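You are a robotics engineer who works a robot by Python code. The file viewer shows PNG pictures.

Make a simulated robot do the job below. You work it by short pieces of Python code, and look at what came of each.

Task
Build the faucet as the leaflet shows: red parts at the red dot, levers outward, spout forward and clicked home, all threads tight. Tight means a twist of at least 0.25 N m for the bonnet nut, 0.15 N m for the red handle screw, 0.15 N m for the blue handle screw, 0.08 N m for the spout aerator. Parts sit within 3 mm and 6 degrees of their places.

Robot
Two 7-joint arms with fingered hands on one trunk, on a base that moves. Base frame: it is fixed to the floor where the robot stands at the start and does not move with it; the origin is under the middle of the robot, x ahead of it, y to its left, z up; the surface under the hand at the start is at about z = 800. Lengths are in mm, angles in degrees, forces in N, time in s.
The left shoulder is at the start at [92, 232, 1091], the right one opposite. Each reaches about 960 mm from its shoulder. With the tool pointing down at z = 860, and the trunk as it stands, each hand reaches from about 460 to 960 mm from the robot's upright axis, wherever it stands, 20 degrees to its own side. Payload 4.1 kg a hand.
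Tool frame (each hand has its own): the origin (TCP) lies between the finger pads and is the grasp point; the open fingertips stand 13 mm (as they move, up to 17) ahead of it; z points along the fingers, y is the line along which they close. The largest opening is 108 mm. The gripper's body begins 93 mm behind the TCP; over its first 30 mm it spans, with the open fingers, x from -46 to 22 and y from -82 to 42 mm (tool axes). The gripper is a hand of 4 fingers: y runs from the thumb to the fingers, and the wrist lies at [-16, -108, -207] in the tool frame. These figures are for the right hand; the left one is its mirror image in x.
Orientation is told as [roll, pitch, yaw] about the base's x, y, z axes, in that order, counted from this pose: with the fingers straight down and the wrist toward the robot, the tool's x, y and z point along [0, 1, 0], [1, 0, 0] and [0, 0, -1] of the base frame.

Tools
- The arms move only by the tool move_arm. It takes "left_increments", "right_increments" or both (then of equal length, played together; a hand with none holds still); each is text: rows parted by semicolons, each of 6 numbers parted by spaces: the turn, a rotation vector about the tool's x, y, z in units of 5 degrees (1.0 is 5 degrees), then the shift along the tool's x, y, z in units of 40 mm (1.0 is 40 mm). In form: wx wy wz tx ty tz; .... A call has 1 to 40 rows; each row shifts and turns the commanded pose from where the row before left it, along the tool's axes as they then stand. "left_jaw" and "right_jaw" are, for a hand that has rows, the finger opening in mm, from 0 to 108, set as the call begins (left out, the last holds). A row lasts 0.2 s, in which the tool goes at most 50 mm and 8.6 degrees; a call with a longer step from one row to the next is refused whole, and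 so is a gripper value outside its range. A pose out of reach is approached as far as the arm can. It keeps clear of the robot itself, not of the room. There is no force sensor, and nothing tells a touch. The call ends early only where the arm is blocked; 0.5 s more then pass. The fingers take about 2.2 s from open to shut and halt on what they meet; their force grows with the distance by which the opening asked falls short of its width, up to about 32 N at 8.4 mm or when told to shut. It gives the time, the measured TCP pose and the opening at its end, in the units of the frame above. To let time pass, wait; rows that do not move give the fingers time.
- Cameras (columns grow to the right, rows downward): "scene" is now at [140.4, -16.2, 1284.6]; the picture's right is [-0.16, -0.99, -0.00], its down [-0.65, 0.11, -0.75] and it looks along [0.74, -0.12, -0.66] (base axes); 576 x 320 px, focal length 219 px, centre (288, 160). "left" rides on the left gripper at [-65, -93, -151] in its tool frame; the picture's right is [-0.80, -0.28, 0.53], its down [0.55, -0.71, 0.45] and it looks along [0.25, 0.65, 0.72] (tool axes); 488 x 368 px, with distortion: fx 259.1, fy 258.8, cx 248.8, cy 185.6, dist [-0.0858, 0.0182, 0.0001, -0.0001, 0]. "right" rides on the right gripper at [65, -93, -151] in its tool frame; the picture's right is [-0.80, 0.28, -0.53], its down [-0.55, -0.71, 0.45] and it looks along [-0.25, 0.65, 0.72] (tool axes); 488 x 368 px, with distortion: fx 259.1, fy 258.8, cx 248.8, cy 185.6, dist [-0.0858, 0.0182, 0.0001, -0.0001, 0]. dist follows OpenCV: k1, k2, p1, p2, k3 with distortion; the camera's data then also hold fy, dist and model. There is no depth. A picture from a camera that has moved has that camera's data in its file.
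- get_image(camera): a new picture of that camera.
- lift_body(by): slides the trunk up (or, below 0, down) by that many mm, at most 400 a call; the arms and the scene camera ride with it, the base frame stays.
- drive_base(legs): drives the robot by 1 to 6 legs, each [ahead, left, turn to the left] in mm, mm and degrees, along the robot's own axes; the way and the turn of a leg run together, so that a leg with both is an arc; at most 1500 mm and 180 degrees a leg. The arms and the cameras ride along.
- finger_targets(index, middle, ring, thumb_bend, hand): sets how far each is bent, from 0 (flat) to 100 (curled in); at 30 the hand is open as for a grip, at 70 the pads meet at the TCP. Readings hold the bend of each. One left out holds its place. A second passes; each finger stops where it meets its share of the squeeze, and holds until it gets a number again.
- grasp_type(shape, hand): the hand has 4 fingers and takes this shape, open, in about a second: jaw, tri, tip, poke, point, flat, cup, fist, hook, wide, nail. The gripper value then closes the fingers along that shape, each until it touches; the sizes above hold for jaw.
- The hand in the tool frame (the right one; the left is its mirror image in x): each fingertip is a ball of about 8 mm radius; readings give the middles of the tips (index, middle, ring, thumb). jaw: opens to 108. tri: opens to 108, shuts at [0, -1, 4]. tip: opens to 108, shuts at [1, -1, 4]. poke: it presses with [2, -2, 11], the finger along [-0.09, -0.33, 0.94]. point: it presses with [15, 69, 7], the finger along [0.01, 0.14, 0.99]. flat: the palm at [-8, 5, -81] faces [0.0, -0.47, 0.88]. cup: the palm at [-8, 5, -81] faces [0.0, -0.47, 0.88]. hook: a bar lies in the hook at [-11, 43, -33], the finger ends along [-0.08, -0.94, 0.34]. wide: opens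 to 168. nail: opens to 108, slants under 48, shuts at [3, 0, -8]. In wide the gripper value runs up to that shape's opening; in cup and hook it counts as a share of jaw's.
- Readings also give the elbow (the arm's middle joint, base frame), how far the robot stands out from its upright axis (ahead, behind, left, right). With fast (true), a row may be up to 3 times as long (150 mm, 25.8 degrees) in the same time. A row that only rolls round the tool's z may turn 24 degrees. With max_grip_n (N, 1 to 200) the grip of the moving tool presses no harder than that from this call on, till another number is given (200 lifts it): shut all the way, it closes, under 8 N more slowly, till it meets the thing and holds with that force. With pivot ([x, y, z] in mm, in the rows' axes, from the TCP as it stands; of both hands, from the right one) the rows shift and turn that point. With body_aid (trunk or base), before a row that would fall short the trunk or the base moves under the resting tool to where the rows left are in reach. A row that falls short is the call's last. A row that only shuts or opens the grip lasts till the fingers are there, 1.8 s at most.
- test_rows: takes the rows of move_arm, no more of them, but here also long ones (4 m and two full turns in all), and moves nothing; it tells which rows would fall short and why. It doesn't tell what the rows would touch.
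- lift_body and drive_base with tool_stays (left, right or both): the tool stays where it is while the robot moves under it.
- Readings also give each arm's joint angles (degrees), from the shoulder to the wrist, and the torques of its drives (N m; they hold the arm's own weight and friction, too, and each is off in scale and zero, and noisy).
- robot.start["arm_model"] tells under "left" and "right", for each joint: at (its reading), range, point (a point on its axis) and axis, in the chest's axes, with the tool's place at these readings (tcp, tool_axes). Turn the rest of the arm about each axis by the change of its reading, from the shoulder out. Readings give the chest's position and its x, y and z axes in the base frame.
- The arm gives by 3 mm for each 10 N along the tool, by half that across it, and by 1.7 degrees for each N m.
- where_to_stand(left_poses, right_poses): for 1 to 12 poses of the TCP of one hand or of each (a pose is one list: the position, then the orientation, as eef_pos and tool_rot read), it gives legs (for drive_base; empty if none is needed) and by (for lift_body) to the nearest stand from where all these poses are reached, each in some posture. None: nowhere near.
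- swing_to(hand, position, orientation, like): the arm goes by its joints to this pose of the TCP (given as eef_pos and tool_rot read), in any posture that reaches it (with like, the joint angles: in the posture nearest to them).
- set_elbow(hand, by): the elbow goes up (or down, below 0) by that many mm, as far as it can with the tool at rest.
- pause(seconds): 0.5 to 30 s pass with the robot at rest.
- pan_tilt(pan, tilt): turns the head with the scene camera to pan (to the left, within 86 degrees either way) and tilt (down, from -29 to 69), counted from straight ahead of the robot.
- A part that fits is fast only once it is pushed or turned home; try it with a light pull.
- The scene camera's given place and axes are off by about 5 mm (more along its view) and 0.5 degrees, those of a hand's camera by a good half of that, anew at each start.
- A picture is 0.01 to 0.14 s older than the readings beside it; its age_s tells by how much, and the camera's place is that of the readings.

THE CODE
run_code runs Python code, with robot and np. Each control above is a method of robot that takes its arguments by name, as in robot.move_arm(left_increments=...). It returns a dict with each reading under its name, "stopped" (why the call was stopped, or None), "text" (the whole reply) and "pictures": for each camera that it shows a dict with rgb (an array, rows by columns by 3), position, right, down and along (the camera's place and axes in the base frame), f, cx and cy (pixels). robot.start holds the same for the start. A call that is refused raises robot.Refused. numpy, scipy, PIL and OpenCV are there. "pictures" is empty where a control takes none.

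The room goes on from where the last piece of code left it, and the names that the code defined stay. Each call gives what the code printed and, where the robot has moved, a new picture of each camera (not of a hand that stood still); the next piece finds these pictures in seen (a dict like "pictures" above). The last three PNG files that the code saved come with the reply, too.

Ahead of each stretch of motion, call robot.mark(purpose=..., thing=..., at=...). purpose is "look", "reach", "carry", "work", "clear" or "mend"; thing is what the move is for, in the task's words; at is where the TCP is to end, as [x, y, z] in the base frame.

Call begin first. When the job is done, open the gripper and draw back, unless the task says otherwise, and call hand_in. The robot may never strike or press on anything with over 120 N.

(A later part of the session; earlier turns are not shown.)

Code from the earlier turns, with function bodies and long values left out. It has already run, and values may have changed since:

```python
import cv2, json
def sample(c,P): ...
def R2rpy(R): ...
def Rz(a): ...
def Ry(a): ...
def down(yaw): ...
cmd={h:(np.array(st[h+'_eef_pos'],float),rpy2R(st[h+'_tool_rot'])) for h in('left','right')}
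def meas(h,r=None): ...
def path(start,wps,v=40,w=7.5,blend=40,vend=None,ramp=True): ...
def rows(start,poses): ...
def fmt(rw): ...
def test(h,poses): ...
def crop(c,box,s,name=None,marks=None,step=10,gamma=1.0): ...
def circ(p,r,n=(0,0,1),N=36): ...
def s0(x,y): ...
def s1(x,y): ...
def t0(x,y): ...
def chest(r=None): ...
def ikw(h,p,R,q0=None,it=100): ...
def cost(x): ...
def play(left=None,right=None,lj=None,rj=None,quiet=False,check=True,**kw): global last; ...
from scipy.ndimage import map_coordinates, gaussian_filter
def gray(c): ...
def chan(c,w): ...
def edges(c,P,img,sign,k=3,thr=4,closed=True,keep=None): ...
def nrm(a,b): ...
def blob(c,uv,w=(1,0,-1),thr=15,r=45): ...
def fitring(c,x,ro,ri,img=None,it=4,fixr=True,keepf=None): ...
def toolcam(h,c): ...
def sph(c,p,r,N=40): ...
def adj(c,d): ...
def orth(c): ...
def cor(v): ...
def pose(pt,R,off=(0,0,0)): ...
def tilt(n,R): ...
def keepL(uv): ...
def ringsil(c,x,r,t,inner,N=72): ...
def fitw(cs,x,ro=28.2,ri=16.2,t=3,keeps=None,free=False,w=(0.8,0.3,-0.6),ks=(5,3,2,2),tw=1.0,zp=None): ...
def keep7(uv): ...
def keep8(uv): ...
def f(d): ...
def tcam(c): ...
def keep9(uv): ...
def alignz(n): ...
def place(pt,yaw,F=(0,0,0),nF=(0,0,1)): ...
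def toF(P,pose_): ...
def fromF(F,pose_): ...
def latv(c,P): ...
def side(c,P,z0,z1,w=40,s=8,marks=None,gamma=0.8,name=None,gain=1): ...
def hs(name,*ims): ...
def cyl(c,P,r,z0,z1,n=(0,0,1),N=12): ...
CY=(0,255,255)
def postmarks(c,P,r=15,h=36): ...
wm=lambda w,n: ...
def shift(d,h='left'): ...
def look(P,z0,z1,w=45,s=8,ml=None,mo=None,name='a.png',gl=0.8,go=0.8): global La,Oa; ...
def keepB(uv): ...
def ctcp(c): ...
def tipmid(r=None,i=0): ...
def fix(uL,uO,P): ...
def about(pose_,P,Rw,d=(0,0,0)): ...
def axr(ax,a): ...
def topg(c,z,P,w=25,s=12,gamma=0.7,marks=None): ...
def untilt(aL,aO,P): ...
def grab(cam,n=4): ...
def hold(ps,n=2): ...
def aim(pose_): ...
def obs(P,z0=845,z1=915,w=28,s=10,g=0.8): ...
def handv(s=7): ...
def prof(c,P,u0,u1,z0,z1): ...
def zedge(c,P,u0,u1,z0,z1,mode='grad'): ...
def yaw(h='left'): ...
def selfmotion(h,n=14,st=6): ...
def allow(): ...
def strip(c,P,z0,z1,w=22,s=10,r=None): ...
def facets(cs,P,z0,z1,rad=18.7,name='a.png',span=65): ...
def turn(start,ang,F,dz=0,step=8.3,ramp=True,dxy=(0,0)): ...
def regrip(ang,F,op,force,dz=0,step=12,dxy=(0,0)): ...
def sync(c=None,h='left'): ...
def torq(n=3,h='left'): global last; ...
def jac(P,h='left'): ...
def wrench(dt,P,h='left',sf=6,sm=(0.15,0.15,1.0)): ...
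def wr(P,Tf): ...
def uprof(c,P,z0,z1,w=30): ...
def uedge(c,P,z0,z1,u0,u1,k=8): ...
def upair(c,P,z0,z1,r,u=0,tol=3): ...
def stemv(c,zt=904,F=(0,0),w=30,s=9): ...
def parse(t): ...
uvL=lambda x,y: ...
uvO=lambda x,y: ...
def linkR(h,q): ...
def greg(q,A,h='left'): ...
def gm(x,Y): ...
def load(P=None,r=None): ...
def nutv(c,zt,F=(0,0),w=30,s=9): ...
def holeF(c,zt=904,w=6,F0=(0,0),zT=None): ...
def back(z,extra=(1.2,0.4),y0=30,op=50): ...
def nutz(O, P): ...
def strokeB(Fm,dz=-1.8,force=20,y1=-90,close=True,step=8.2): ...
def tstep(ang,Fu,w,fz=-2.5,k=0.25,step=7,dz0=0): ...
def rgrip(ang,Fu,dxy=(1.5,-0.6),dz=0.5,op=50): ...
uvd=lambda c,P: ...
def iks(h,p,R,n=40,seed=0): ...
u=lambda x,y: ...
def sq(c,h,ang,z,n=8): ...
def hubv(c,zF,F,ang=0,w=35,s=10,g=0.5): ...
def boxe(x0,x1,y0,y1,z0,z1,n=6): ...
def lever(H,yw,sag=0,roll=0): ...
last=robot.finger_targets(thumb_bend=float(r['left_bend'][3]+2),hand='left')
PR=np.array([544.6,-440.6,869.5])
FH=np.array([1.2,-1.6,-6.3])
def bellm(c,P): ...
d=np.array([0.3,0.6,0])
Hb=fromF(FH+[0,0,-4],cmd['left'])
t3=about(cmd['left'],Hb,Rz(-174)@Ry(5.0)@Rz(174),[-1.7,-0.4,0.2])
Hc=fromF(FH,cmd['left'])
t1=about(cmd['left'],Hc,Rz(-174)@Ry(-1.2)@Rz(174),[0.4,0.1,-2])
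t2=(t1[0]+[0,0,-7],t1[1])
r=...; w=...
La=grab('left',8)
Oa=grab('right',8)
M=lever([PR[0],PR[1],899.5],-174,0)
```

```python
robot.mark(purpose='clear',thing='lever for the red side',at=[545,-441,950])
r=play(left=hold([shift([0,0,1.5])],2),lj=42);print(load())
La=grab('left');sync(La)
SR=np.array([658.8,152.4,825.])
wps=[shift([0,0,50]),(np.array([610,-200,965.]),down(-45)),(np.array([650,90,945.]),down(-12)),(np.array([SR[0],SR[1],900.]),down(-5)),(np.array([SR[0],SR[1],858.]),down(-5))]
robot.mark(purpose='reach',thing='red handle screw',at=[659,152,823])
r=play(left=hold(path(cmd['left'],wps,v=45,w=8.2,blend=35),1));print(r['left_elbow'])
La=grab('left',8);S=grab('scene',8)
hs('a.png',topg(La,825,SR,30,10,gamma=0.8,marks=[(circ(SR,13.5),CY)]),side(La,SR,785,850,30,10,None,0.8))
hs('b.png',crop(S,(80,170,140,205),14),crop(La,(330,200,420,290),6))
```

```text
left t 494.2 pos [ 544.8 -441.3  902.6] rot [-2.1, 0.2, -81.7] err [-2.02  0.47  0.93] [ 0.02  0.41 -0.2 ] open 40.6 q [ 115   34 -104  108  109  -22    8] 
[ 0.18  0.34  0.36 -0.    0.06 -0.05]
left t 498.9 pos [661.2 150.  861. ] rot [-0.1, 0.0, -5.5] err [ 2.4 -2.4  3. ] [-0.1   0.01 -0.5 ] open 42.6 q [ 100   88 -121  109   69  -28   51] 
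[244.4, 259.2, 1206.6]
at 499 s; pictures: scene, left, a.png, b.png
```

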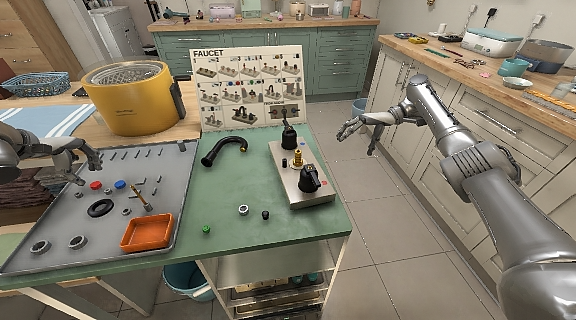

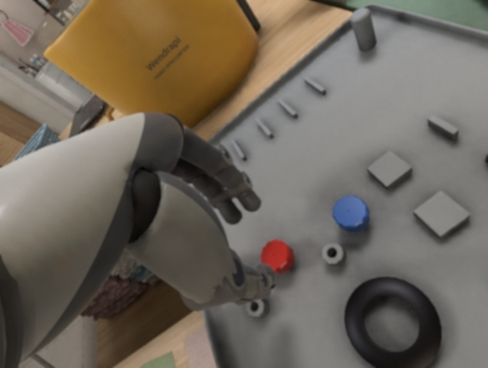

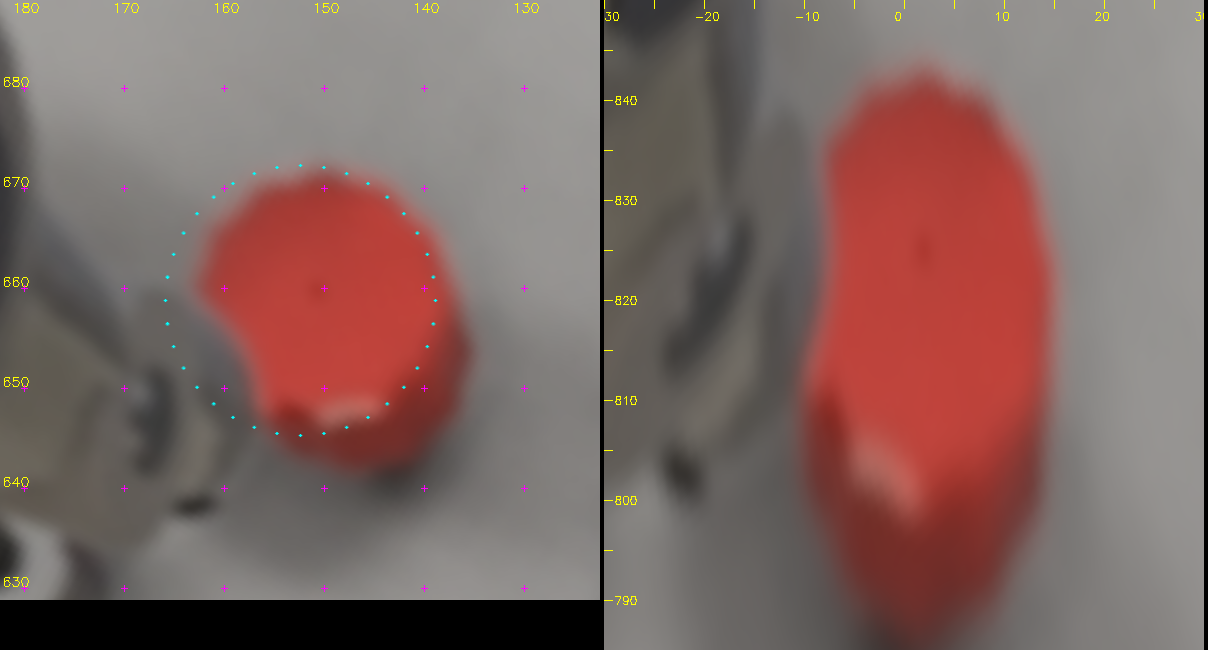

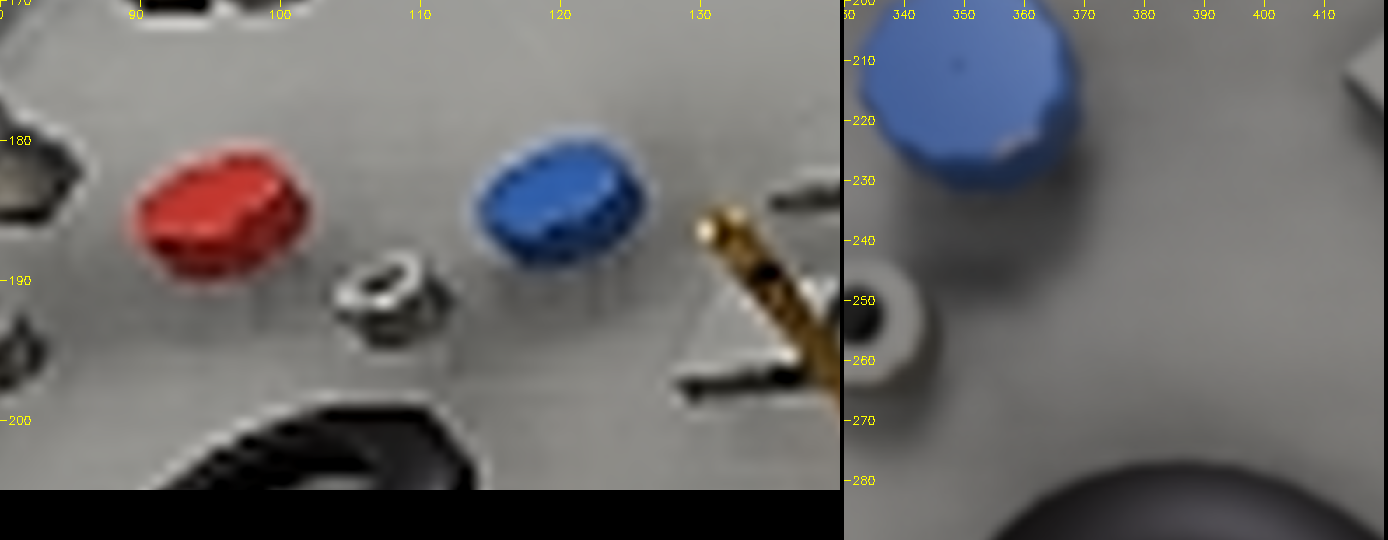

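```python
SR=np.array([660.3,151.1,824.])
pc=ctcp(La);print(pc[0],toF(SR,pc))
d=SR-pc[0]-Rz(-5)@[0.8,0.8,0];d[2]=823.5-(pc[0][2]+last['left_eef_pos'][2])/2
r=play(left=hold(path(cmd['left'],[shift([d[0],d[1],-15]),shift(d)],v=11,blend=6),1),lj=37,max_grip_n=6);print(r['left_fingertips'],load())
La=grab('left',6);zT=(ctcp(La)[0][2]+r['left_eef_pos'][2])/2;print(zT)
def headv(c,zF,F=(0,0),r=12.3,w=26,s=12,g=0.8): return topg(tcam(c),zF,(0,0),w,s,gamma=g,marks=[(circ([F[0],F[1],zF],r),CY),(circ([F[0],F[1],zF],1),CY)])
hs('a.png',headv(La,824-zT,(0.8,0.8)))
```

```text
[661.75 148.85 860.95] [ -1.47   2.08 -36.96]
left t 500.6 pos [658.6 153.1 821.4] rot [-0.1, 0.0, -5.5] err [ 2.11 -0.82  0.88] [-0.1   0.01 -0.5 ] open 38.3 q [  94   86 -120  108   60  -25   57] 
[[-8.5, 26.0, 4.0], [9.9, 26.3, 4.2], [27.7, -8.2, -60.0], [3.4, -27.2, 2.8]] [ 0.06 -0.06 -0.31 -0.01 -0.04  0.05]
820.6538771475712
at 501 s; pictures: scene, left, a.png
```

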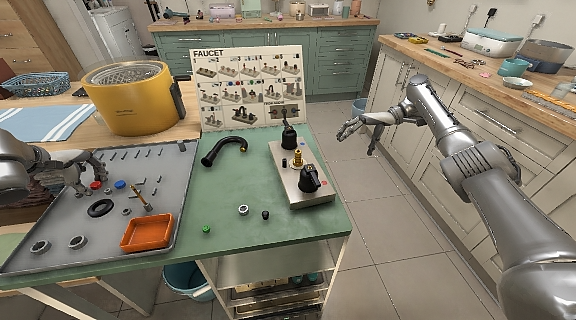

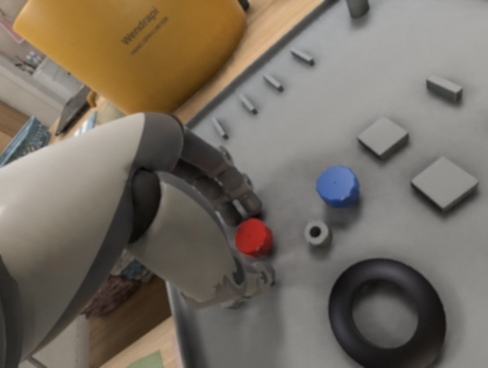

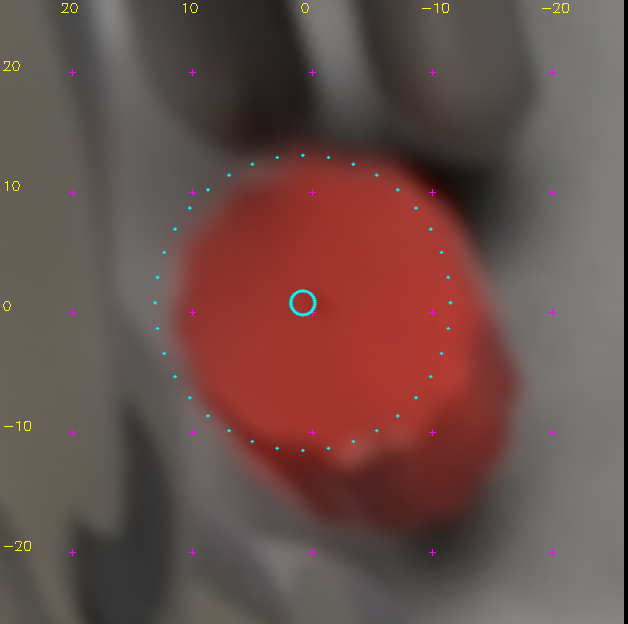

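```python
d=Rz(-5)@[-0.4,-1.2,0]+[0,0,2.8]
r=play(left=hold([shift(d*0.5),shift(d)],1))
La=grab('left',4);zT=(ctcp(La)[0][2]+r['left_eef_pos'][2])/2;print(zT);i0=headv(La,824-zT,(1.1,0.3))
r=play(left=hold([cmd['left']],1),lj=0,max_grip_n=6);print(r['left_fingertips'],load())
La=grab('left',6);zT=(ctcp(La)[0][2]+r['left_eef_pos'][2])/2;print(zT)
hs('a.png',i0,headv(La,824-zT,(1.1,0.3)))
```

```text
left t 501.3 pos [659.9 152.6 823.7] rot [-0.1, -0.1, -5.5] err [ 3.92 -0.16  0.38] [-0.11 -0.09 -0.5 ] open 38.3 q [  94   87 -120  108   61  -25   57] 
823.5425426037586
left t 503.2 pos [659.9 152.7 823.7] rot [-0.1, -0.1, -5.5] err [ 3.92 -0.06  0.38] [-0.11 -0.09 -0.5 ] open 17.5 q [  94   87 -120  108   61  -25   57] 
[[-10.1, 15.9, 3.8], [8.7, 14.0, 5.3], [27.9, -8.2, -66.0], [0.9, -19.3, 2.6]] [-1.34 -0.37  0.44 -0.    0.01  0.05]
823.5906824540631
at 503 s; pictures: scene, left, a.png
```

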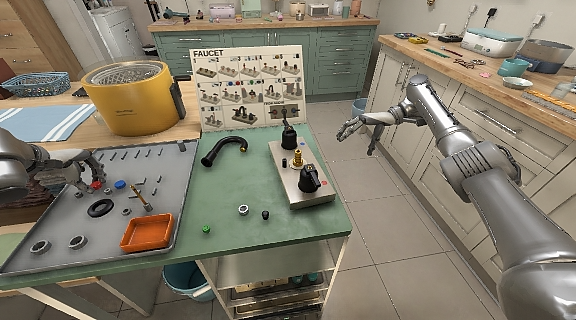

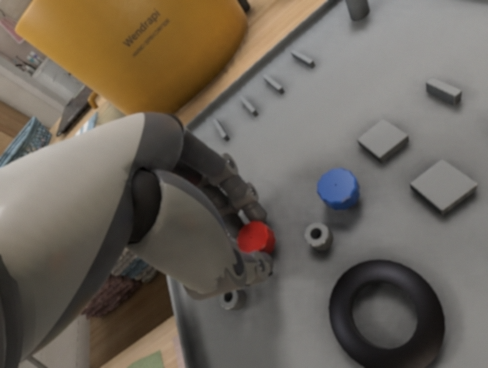

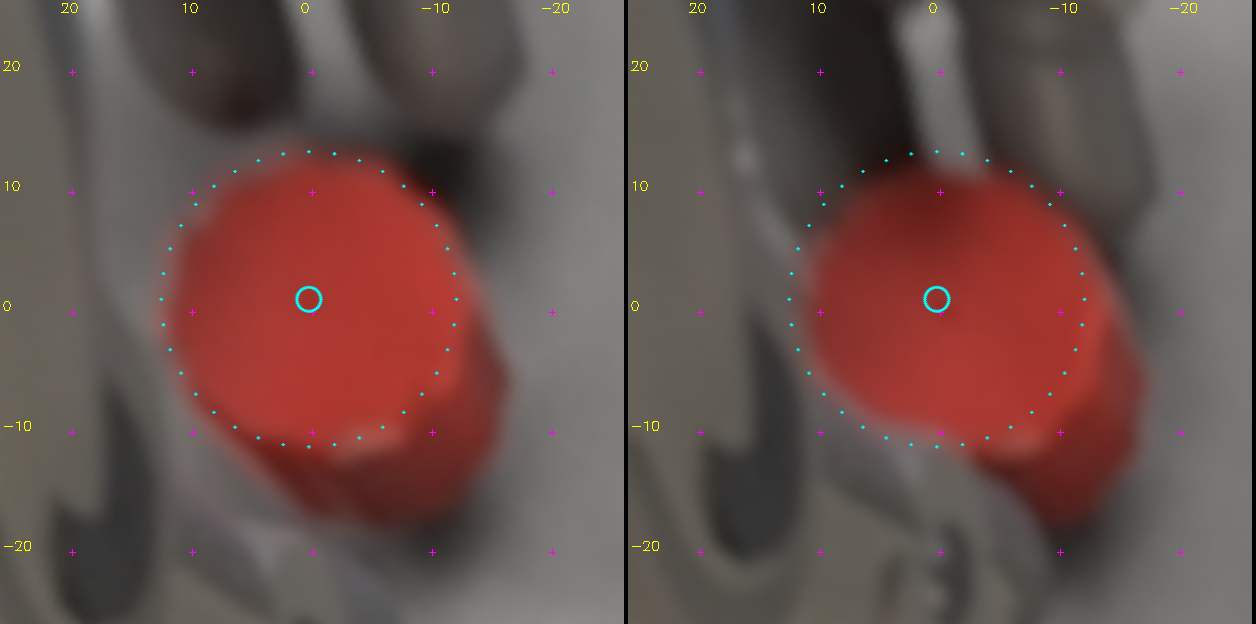

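```python
Fs=np.array([-0.3,-0.7,0.4])
robot.mark(purpose='carry',thing='red handle screw',at=[544,-440,917])
sync(La)
PR=np.array([544.6,-440.4,869.5])
tgt=place([PR[0],PR[1],929],-35,F=Fs)
wps=[shift([0,0,125]),(np.array([610,-200,965.]),down(-22)),(tgt[0]+[0,8,28],tgt[1]),tgt]
r=play(left=hold(path(cmd['left'],wps,v=42,w=8,blend=45),1),max_grip_n=10,lj=0);print(r['left_elbow'],load(),r['left_fingertips'])
La=grab('left',8);Oa=grab('right',8)
hs('a.png',side(La,PR,880,945,25,11,None,0.6),side(Oa,PR,880,945,30,11,None,0.8))
hs('b.png',headv(La,0.4,Fs))
```

```text
left t 508.7 pos [ 542.6 -441.2  930.8] rot [-0.4, 0.1, -35.2] err [-2.65 -1.2   2.2 ] [-0.27  0.31 -0.2 ] open 17.5 q [ 115   34 -102  119   62  -50   92] 
[431.7, -47.0, 1264.9] [-0.68  0.86  1.39 -0.07 -0.03 -0.01] [[-9.9, 15.8, 4.0], [8.8, 14.7, 4.2], [26.9, -3.7, -70.9], [1.6, -19.3, 2.8]]
at 509 s; pictures: scene, left, a.png, b.png
```

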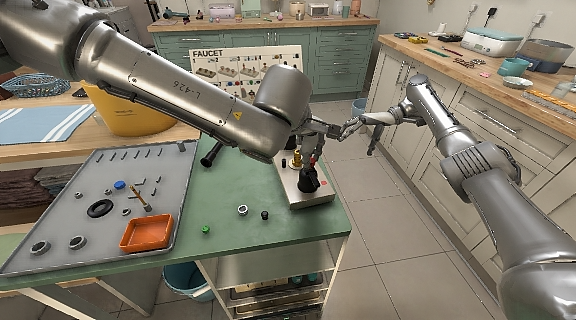

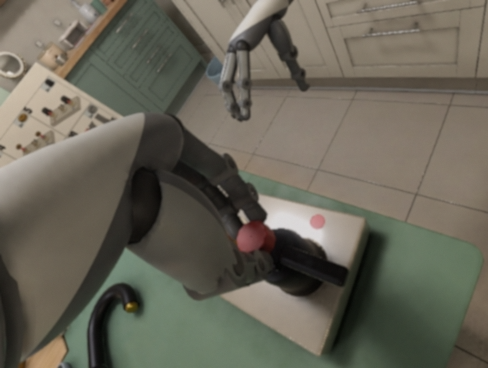

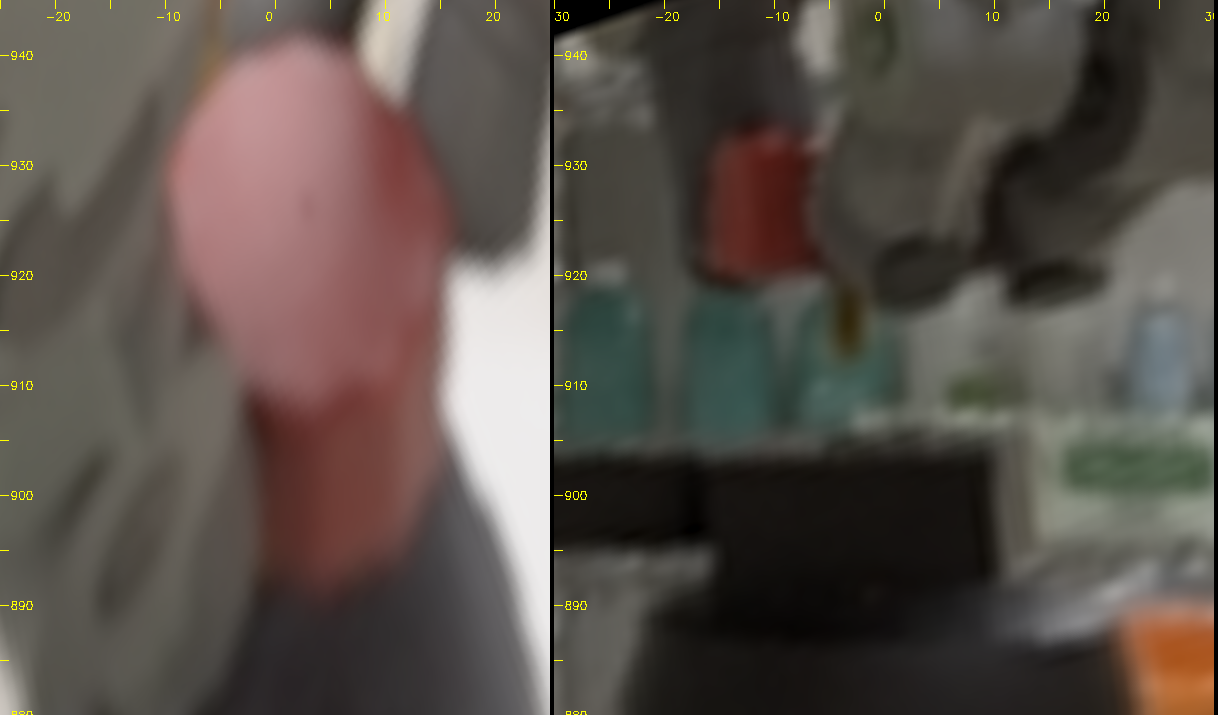

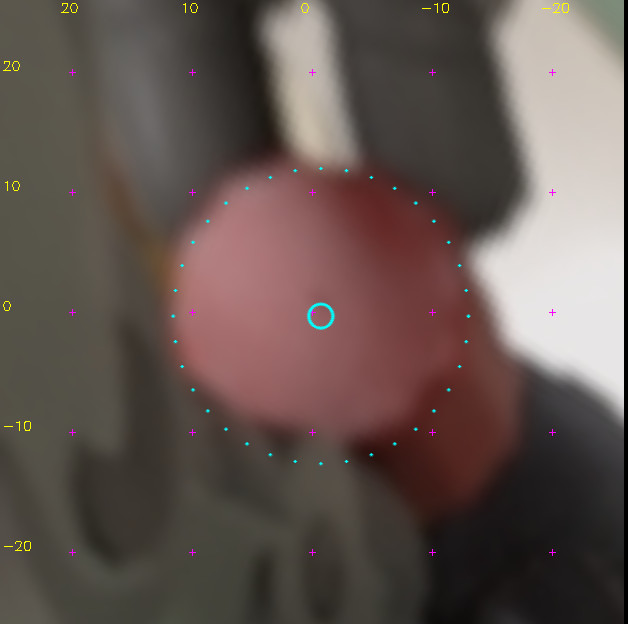

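```python
print('O bell',upair(Oa,PR,865,880,23.3,0,2),upair(Oa,PR,838,841,27,0,2),'shank',upair(Oa,PR,913,916,1.8,-3.4,1.5))
M=lever([PR[0],PR[1],899],-174,0)
hs('a.png',side(La,PR,760,910,36,6,None,0.5),topg(La,904,PR+[-15,0,0],50,9,gamma=0.45,marks=[(M,CY)]))
hs('b.png',side(Oa,PR,825,935,65,8,[(M,CY)],0.7))
```

```text
O bell (-24.2, 23.0, -0.6) (-27.4, 26.9, -0.25) shank (-4.5, -1.9, -3.2)
at 509 s; pictures: a.png, b.png
```

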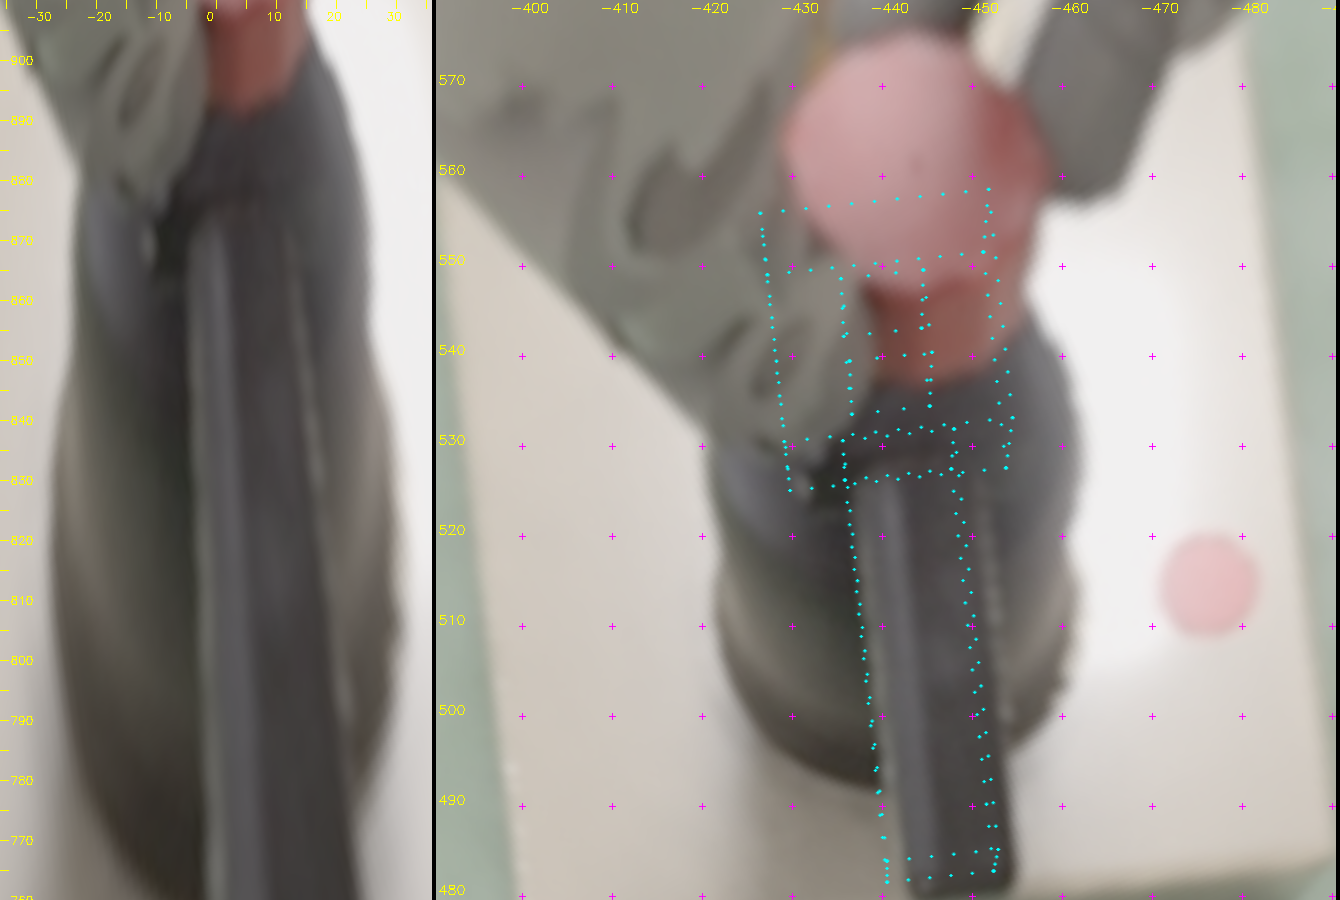

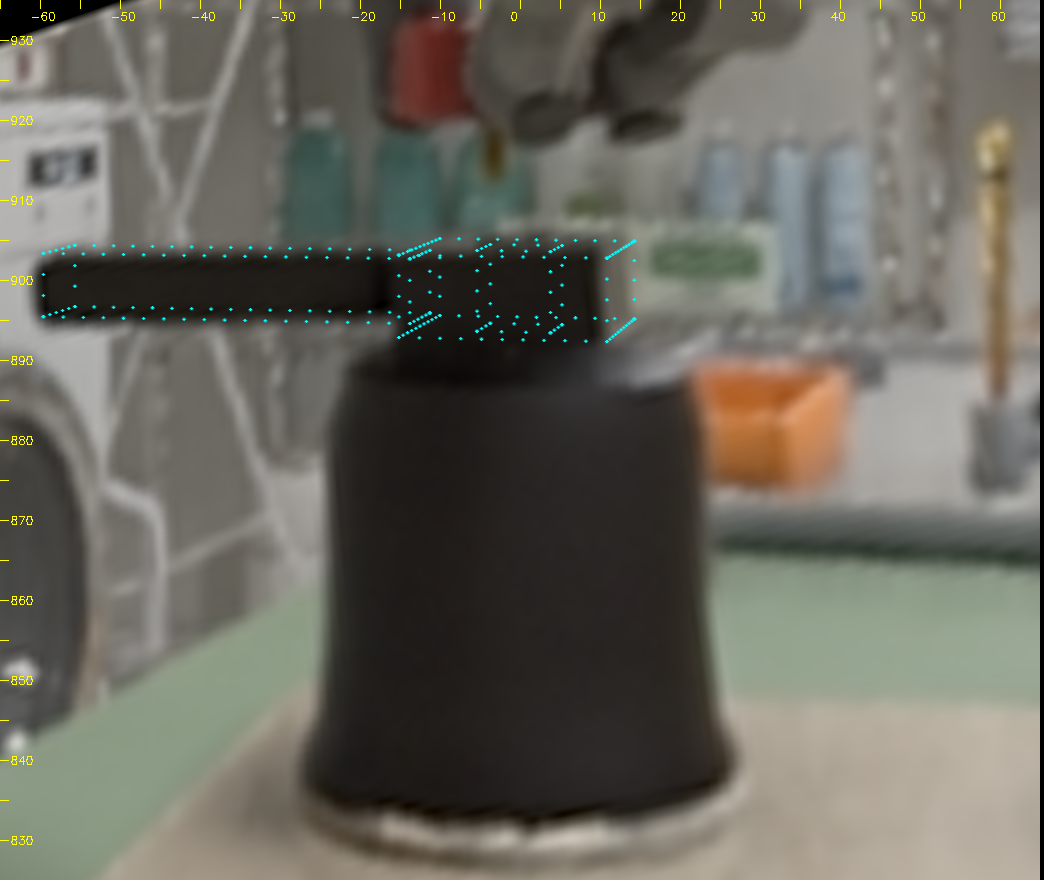

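```python
d=fix(1.9,-2.9,PR);print(d)
r=play(left=hold(path(cmd['left'],[shift(d*0.75+[0,0,-5])],v=2.5,ramp=False),1));print(load())
def scr(P,zs,ylev):
    global La,Oa
    La=grab('left',8);Oa=grab('right',8)
    print('O bell',upair(Oa,P,865,880,23.3,0,2.5))
    hs('a.png',side(La,P,790,935,32,6,None,0.5),side(Oa,P,890,935,25,15,None,0.8))
scr(PR,907,-174);print('shank',upair(Oa,PR,908,911,1.8,-0.5,2))
```

```text
[2.48 1.91 0.  ]
left t 510.0 pos [ 543.4 -437.9  925.2] rot [-0.4, 0.1, -35.2] err [-3.7   0.67  1.6 ] [-0.27  0.31 -0.2 ] open 17.2 q [ 115   34 -103  120   60  -49   92] 
[-0.54  0.68  0.69 -0.    0.02  0.01]
O bell (-24.3, 22.9, -0.7)
shank (-2.9, 2.2, -0.35)
at 510 s; pictures: scene, left, a.png
```

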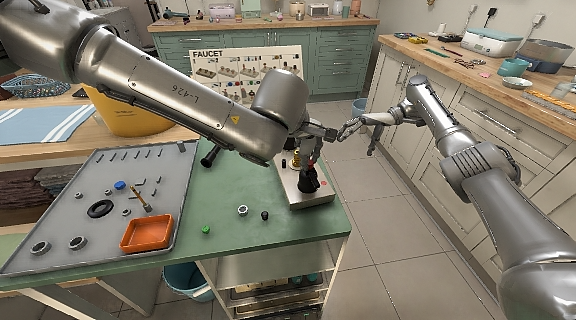

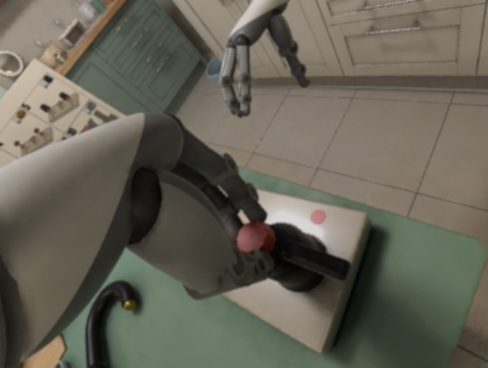

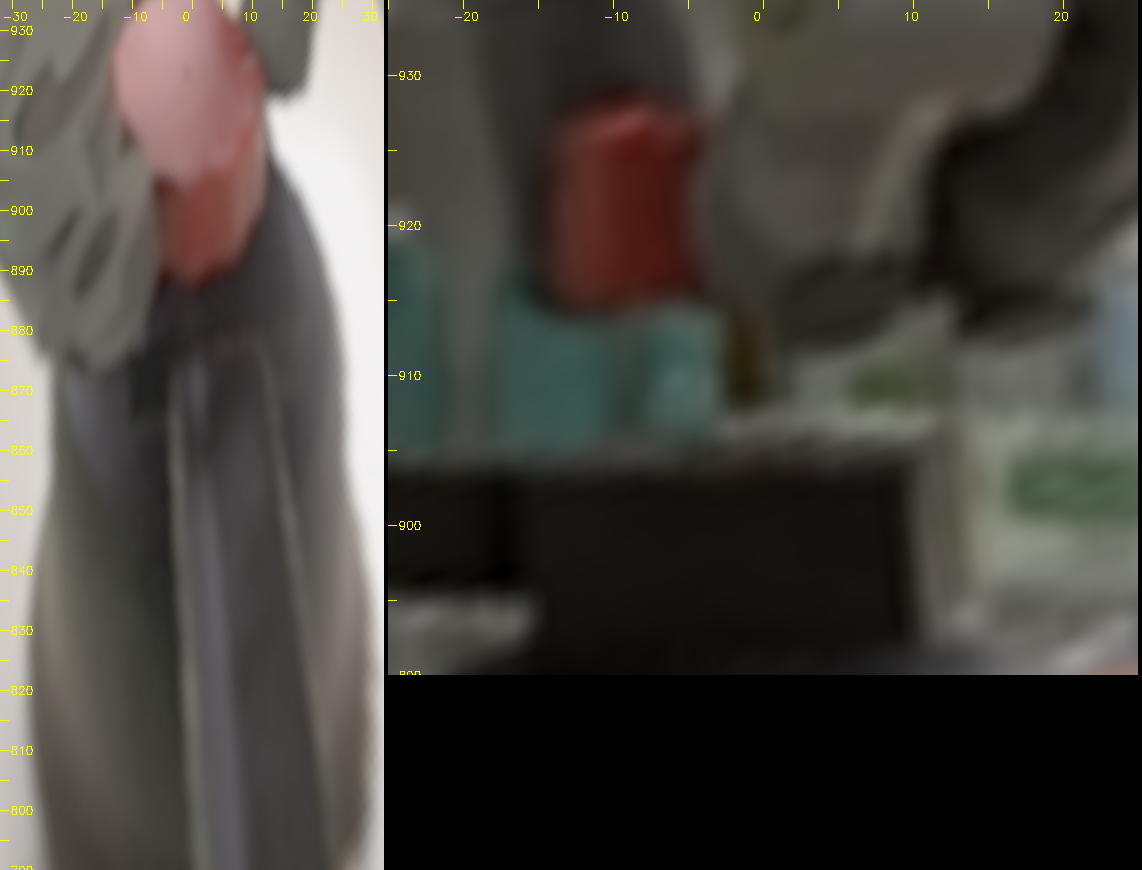

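```python
d=fix(-1.7,-0.6,PR);print(d)
r=play(left=hold([shift(d*0.5+[0,0,-0.5]),shift(d+[0,0,-1.5]),shift(d+[0,0,-3]),shift(d+[0,0,-4.5])],1));print(load())
scr(PR,907,-174);print('shank',upair(Oa,PR,906,909,1.8,-0.5,2))
```

```text
[ 1.11 -1.73  0.  ]
left t 511.5 pos [ 547.1 -439.3  919.6] rot [-0.4, 0.1, -35.2] err [-1.11  1.    0.5 ] [-0.27  0.31 -0.2 ] open 17.3 q [ 114   33 -103  119   60  -49   93] 
[-0.42  0.44 -0.51 -0.04 -0.    0.03]
O bell (-24.2, 23.1, -0.55)
shank (-1.7, -0.6, -1.15)
at 511 s; pictures: scene, left, a.png
```

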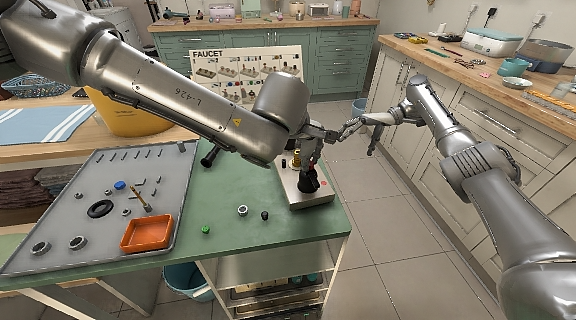

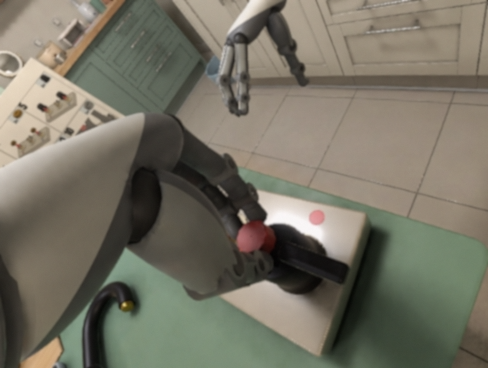

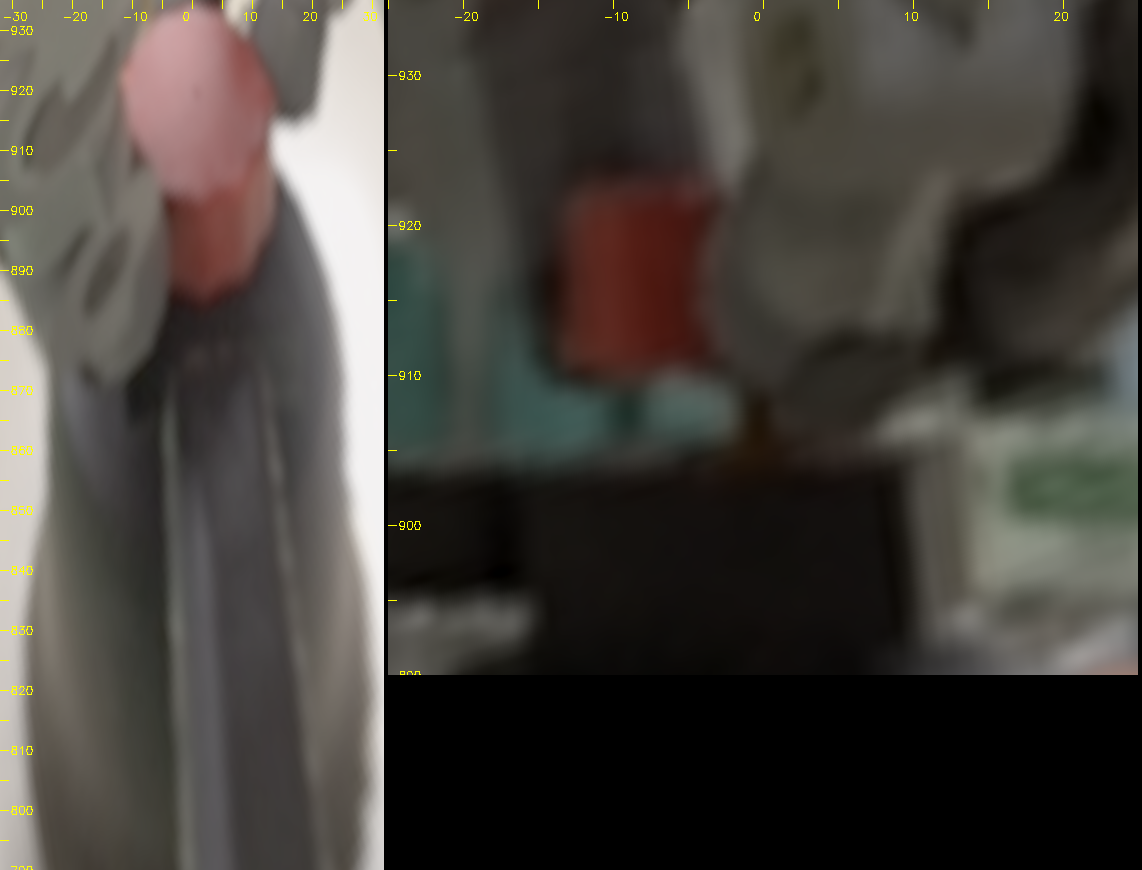

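```python
def headz(O,P): return zedge(O,P,-11,-6,905.5,912),zedge(O,P,-9,-5,915,926)
print(headz(Oa,PR));O1=Oa
r=play(left=hold([shift([0,0,-0.8]),shift([0,0,-1.6])],1));print(load(),r['left_fingertips'])
Oa=grab('right',8);La=grab('left',6);print(headz(Oa,PR))
hs('a.png',side(O1,PR,895,930,25,12,None,0.7),side(Oa,PR,895,930,25,12,None,0.7))
hs('b.png',headv(La,2.3,Fs))
```

```text
(909.8, 923.0)
left t 512.6 pos [ 545.8 -439.7  917. ] rot [-0.4, 0.1, -35.2] err [-2.41  0.6  -0.5 ] [-0.27  0.31 -0.2 ] open 17.4 q [ 114   33 -103  119   59  -49   93] 
[-2.06  2.64  1.01 -0.09 -0.05  0.03] [[-9.2, 15.9, 4.7], [9.7, 14.1, 4.5], [26.9, -3.7, -70.9], [0.5, -18.7, 3.7]]
(907.8, 921.1)
at 513 s; pictures: scene, a.png, b.png
```

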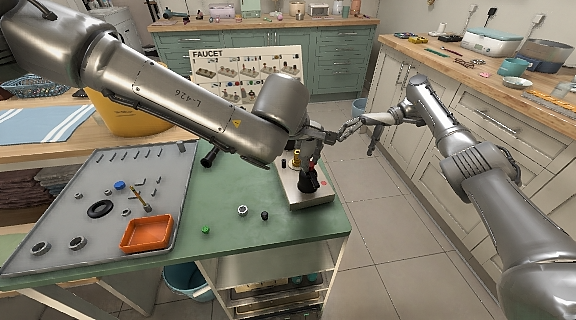

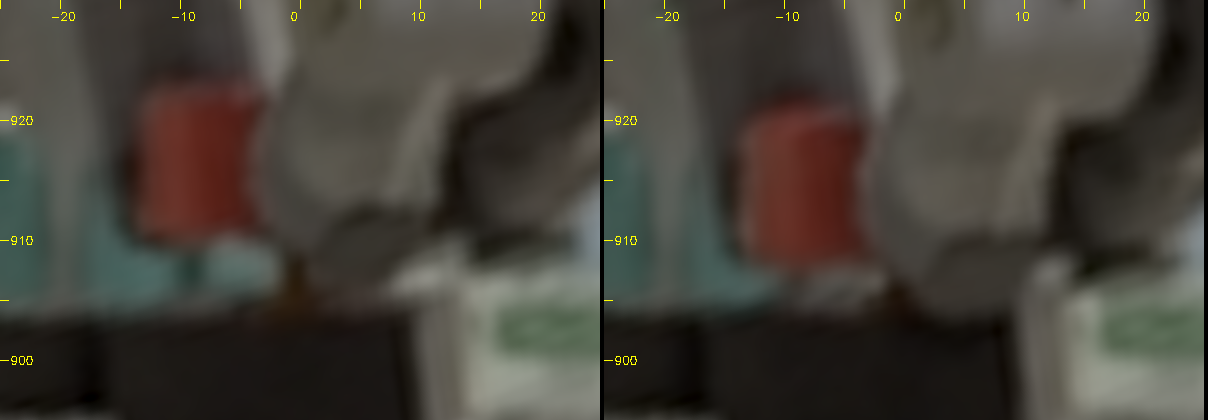

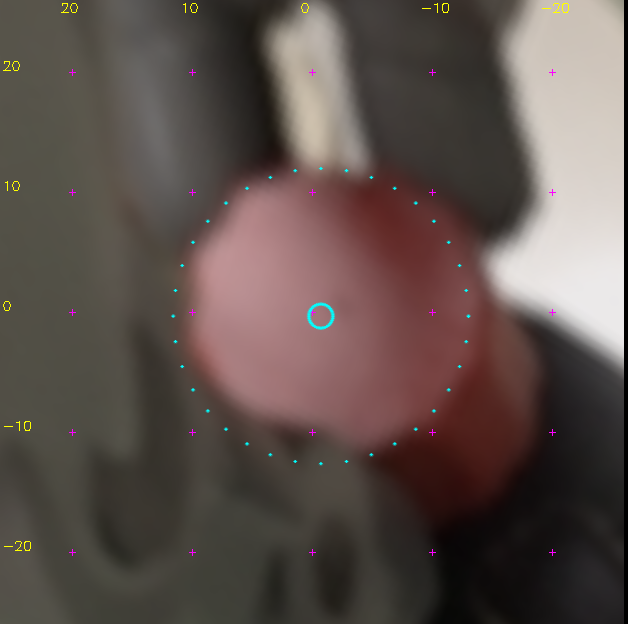

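```python
robot.mark(purpose='work',thing='red handle screw: screw in',at=[545,-440,918])
r=play(left=hold([shift([0.5,-0.7,0])],2),lj=38);print(load())
r=play(left=hold([shift([0,0,2]),shift([0,0,4])],1));print(load(),r['left_fingertips'],r['left_elbow'])
Oa=grab('right',8);La=grab('left',6);print(headz(Oa,PR))
hs('a.png',side(Oa,PR,895,930,25,12,None,0.7),headv(La,920.5-r['left_eef_pos'][2],(0,0)))
print(robot.test_rows(left_increments=fmt(rows(cmd['left'],turn(cmd['left'],75,np.zeros(3)))))['text'])
```

```text
left t 514.3 pos [ 546.2 -439.6  916.9] rot [-0.4, 0.1, -35.2] err [-2.51  1.4  -0.6 ] [-0.27  0.31 -0.2 ] open 38.3 q [ 114   33 -103  119   59  -49   93] 
[ 0.23 -0.42 -0.24  0.02  0.01  0.03]
left t 515.2 pos [ 546.  -437.7  921.7] rot [-0.4, 0.1, -35.2] err [-2.71  3.3   0.2 ] [-0.27  0.31 -0.2 ] open 38.3 q [ 114   33 -103  119   60  -49   92] 
[ 1.07  0.18 -0.28 -0.13  0.1  -0.11] [[-9.2, 27.1, 4.8], [9.5, 25.6, 4.5], [26.9, -8.5, -60.2], [1.9, -27.8, 2.9]] [437.5, -45.3, 1261.9]
(907.7, 920.8)
every row is in reach
left fingertips at the last pose, as now bent (base frame): [[573.0, -429.0, 917.0], [560.0, -415.0, 917.0], [523.0, -424.0, 982.0], [524.0, -455.0, 919.0]]
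at 515 s; pictures: scene, left, a.png
```

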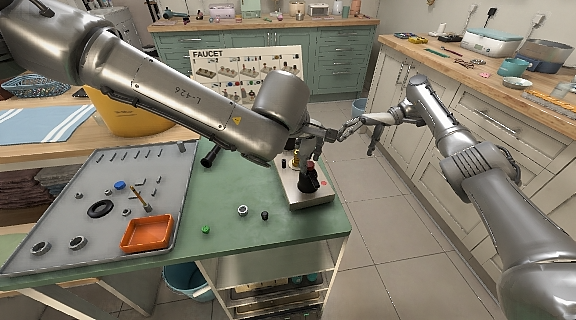

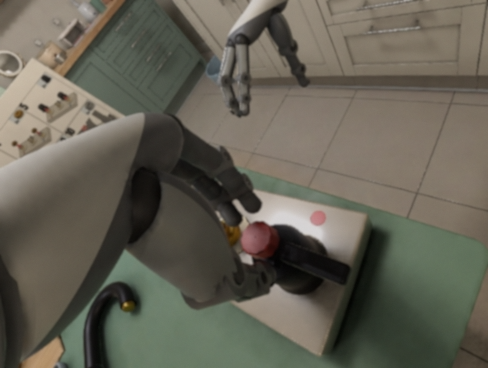

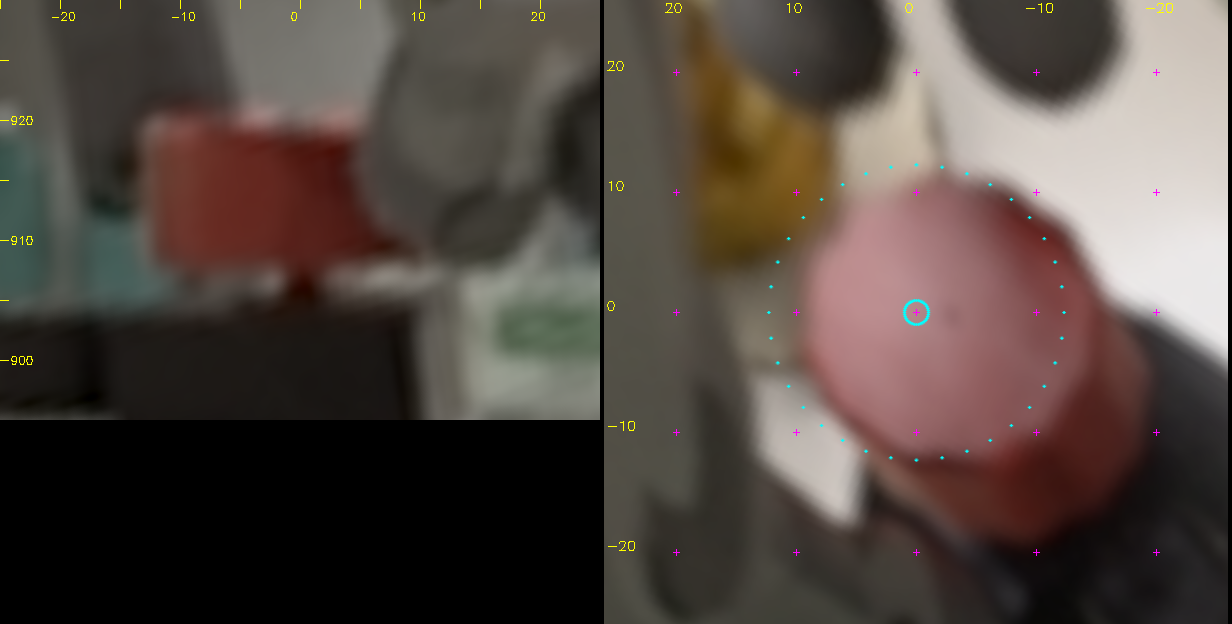

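```python
last=robot.set_elbow(hand='left',by=-110);print(last['left_elbow'],last['left_joint angles'],last['left_eef_pos'])
def headF(c,zt,w=8):
    """centre of the screw head in F, from a circle fit to its colour outline on the far side"""
    zF=zt-(meas('left')[0][2]+ctcp(c)[0][2])/2
    xs=np.arange(-22,22,0.2);X,Y=np.meshgrid(xs,xs,indexing='ij')
    g=sample(tcam(c),np.stack([X,Y,np.full_like(X,zF)],-1)).astype(np.float32)
    L=g.sum(2);dog=gaussian_filter(L,4)-gaussian_filter(L,9)
    m=(np.hypot(X,Y)<w);dog[~m]=1e9;i=np.unravel_index(dog.argmin(),dog.shape);return np.array([X[i],Y[i],zF]),dog[i]
La=grab('left',6);F,q=headF(La,920.6);print(F,q)
W=fromF([F[0],F[1],0],cmd['left']);z=cmd['left'][0][2]
Fs=np.array([0.6,0.,0]);nT=(np.sin(np.radians(2)),0,1)
t=place([W[0]+1.0,W[1],z-1.5],40,F=Fs,nF=nT);print(R2rpy(t[1]))
r=play(left=hold(path(cmd['left'],[t],v=20,w=12,blend=1),1),fast=True);print(r['left_elbow'],allow(),load())
La=grab('left',6);Oa=grab('right',6);F,q=headF(La,920.6);print(F,q)
hs('a.png',side(Oa,PR,895,930,30,10,None,0.7),headv(La,F[2],F))
```

```text
[465.5, -19.8, 1157.2] [96.3, 32.4, -82.6, 118.7, 57.9, -68.3, 80.9] [546.9, -438.3, 921.4]
[ 7.8  -1.   -0.34] -17.72229
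[ 0. -2. 40.]
left t 518.4 pos [ 551.1 -445.1  920. ] rot [0.0, -1.8, 39.9] err [-3.97  1.58  0.02] [-0.13  0.15 -0.1 ] open 38.3 q [ 113   13  -90  100   86 -100  147] 
[439.0, -171.8, 1221.1] ["left joints allow a turn about the tool's z of: [290.0, -40.0]"] [ 0.08  0.21 -0.43  0.08 -0.01  0.05]
[-3.8  -7.    0.54] -34.08493
at 518 s; pictures: scene, left, a.png
```

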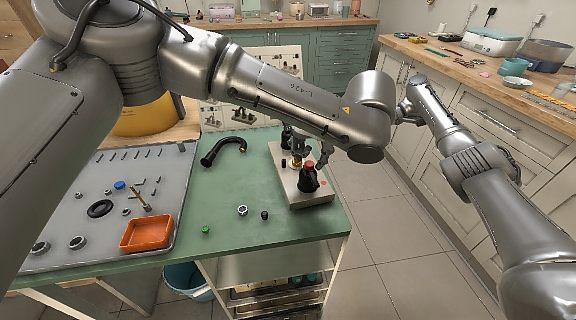

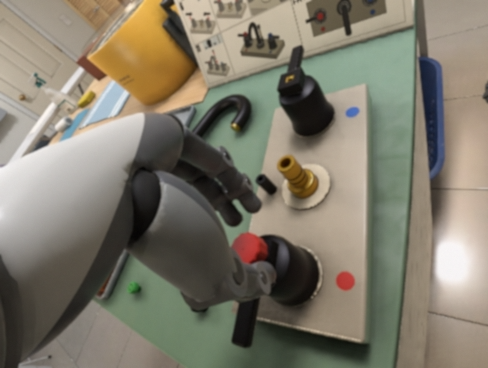

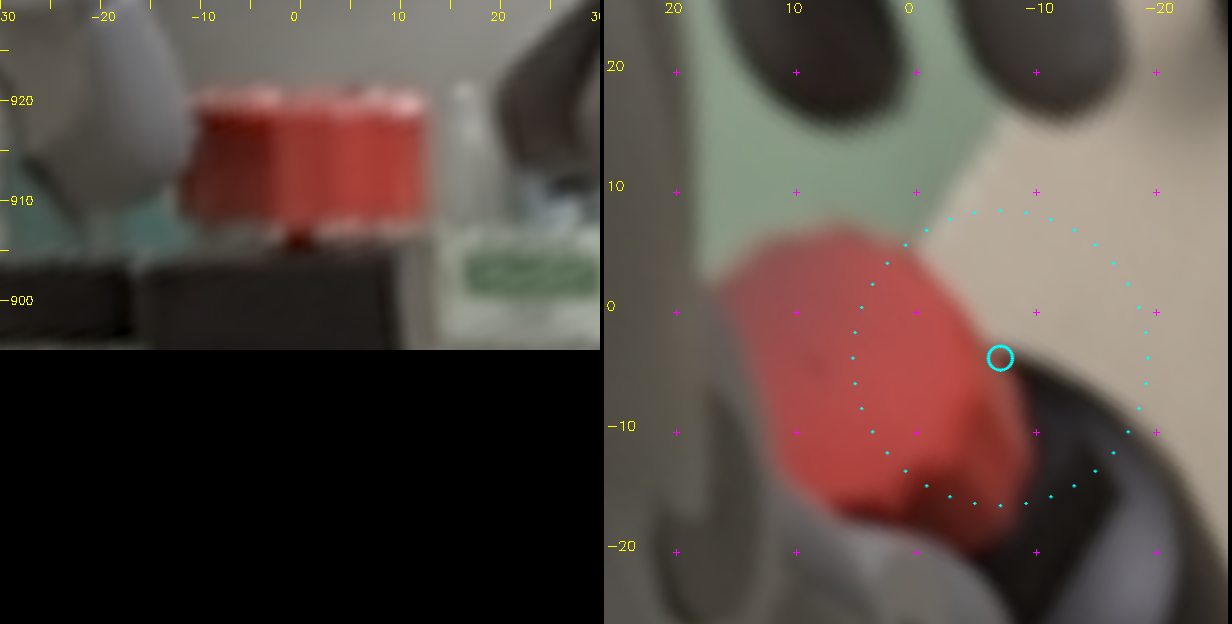

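```python
from scipy.optimize import minimize
def headF(c,zt,col='r',r=12.0,h=12.0,zT=None):
    zF=zt-((meas('left')[0][2]+ctcp(c)[0][2])/2 if zT is None else zT)
    xs=np.arange(-32,28,0.3);X,Y=np.meshgrid(xs,xs,indexing='ij');t=tcam(c)
    g=sample(t,np.stack([X,Y,np.full_like(X,zF)],-1)).astype(np.float32)+1
    k=(g[...,0]-np.maximum(g[...,1],g[...,2]))/g.max(2) if col=='r' else (g[...,2]-g[...,0])/g.max(2)
    if col=='r': k=k-np.clip((g[...,1]-g[...,2])/g.max(2)-0.08,0,1)*3
    m=np.clip((k-0.14)/0.08,0,1)
    n,lab,st,_=cv2.connectedComponentsWithStats((m>0.3).astype(np.uint8));m=m*(lab==1+st[1:,4].argmax())
    P=np.c_[X[m>0],Y[m>0]];wt=m[m>0];C=t['position'];s=(C[2]-zF)/(C[2]-zF+h)
    def f(x):
        a=np.array(x);b=C[:2]+(a-C[:2])*s;u=np.clip(((P-a)@(b-a))/((b-a)@(b-a)),0,1)
        dd=np.linalg.norm(P-a-u[:,None]*(b-a),axis=1)-(r-1.5)*(1+(s-1)*u)
        return (wt*np.clip(dd,0,None)**2).sum()
    o=minimize(f,P.mean(0),method='Nelder-Mead');return np.r_[o.x,zF]
F=headF(La,920.6);print(F)
hs('a.png',headv(La,F[2],F))
```

```text
[-4.31  5.05  0.54]
at 518 s; pictures: a.png
```

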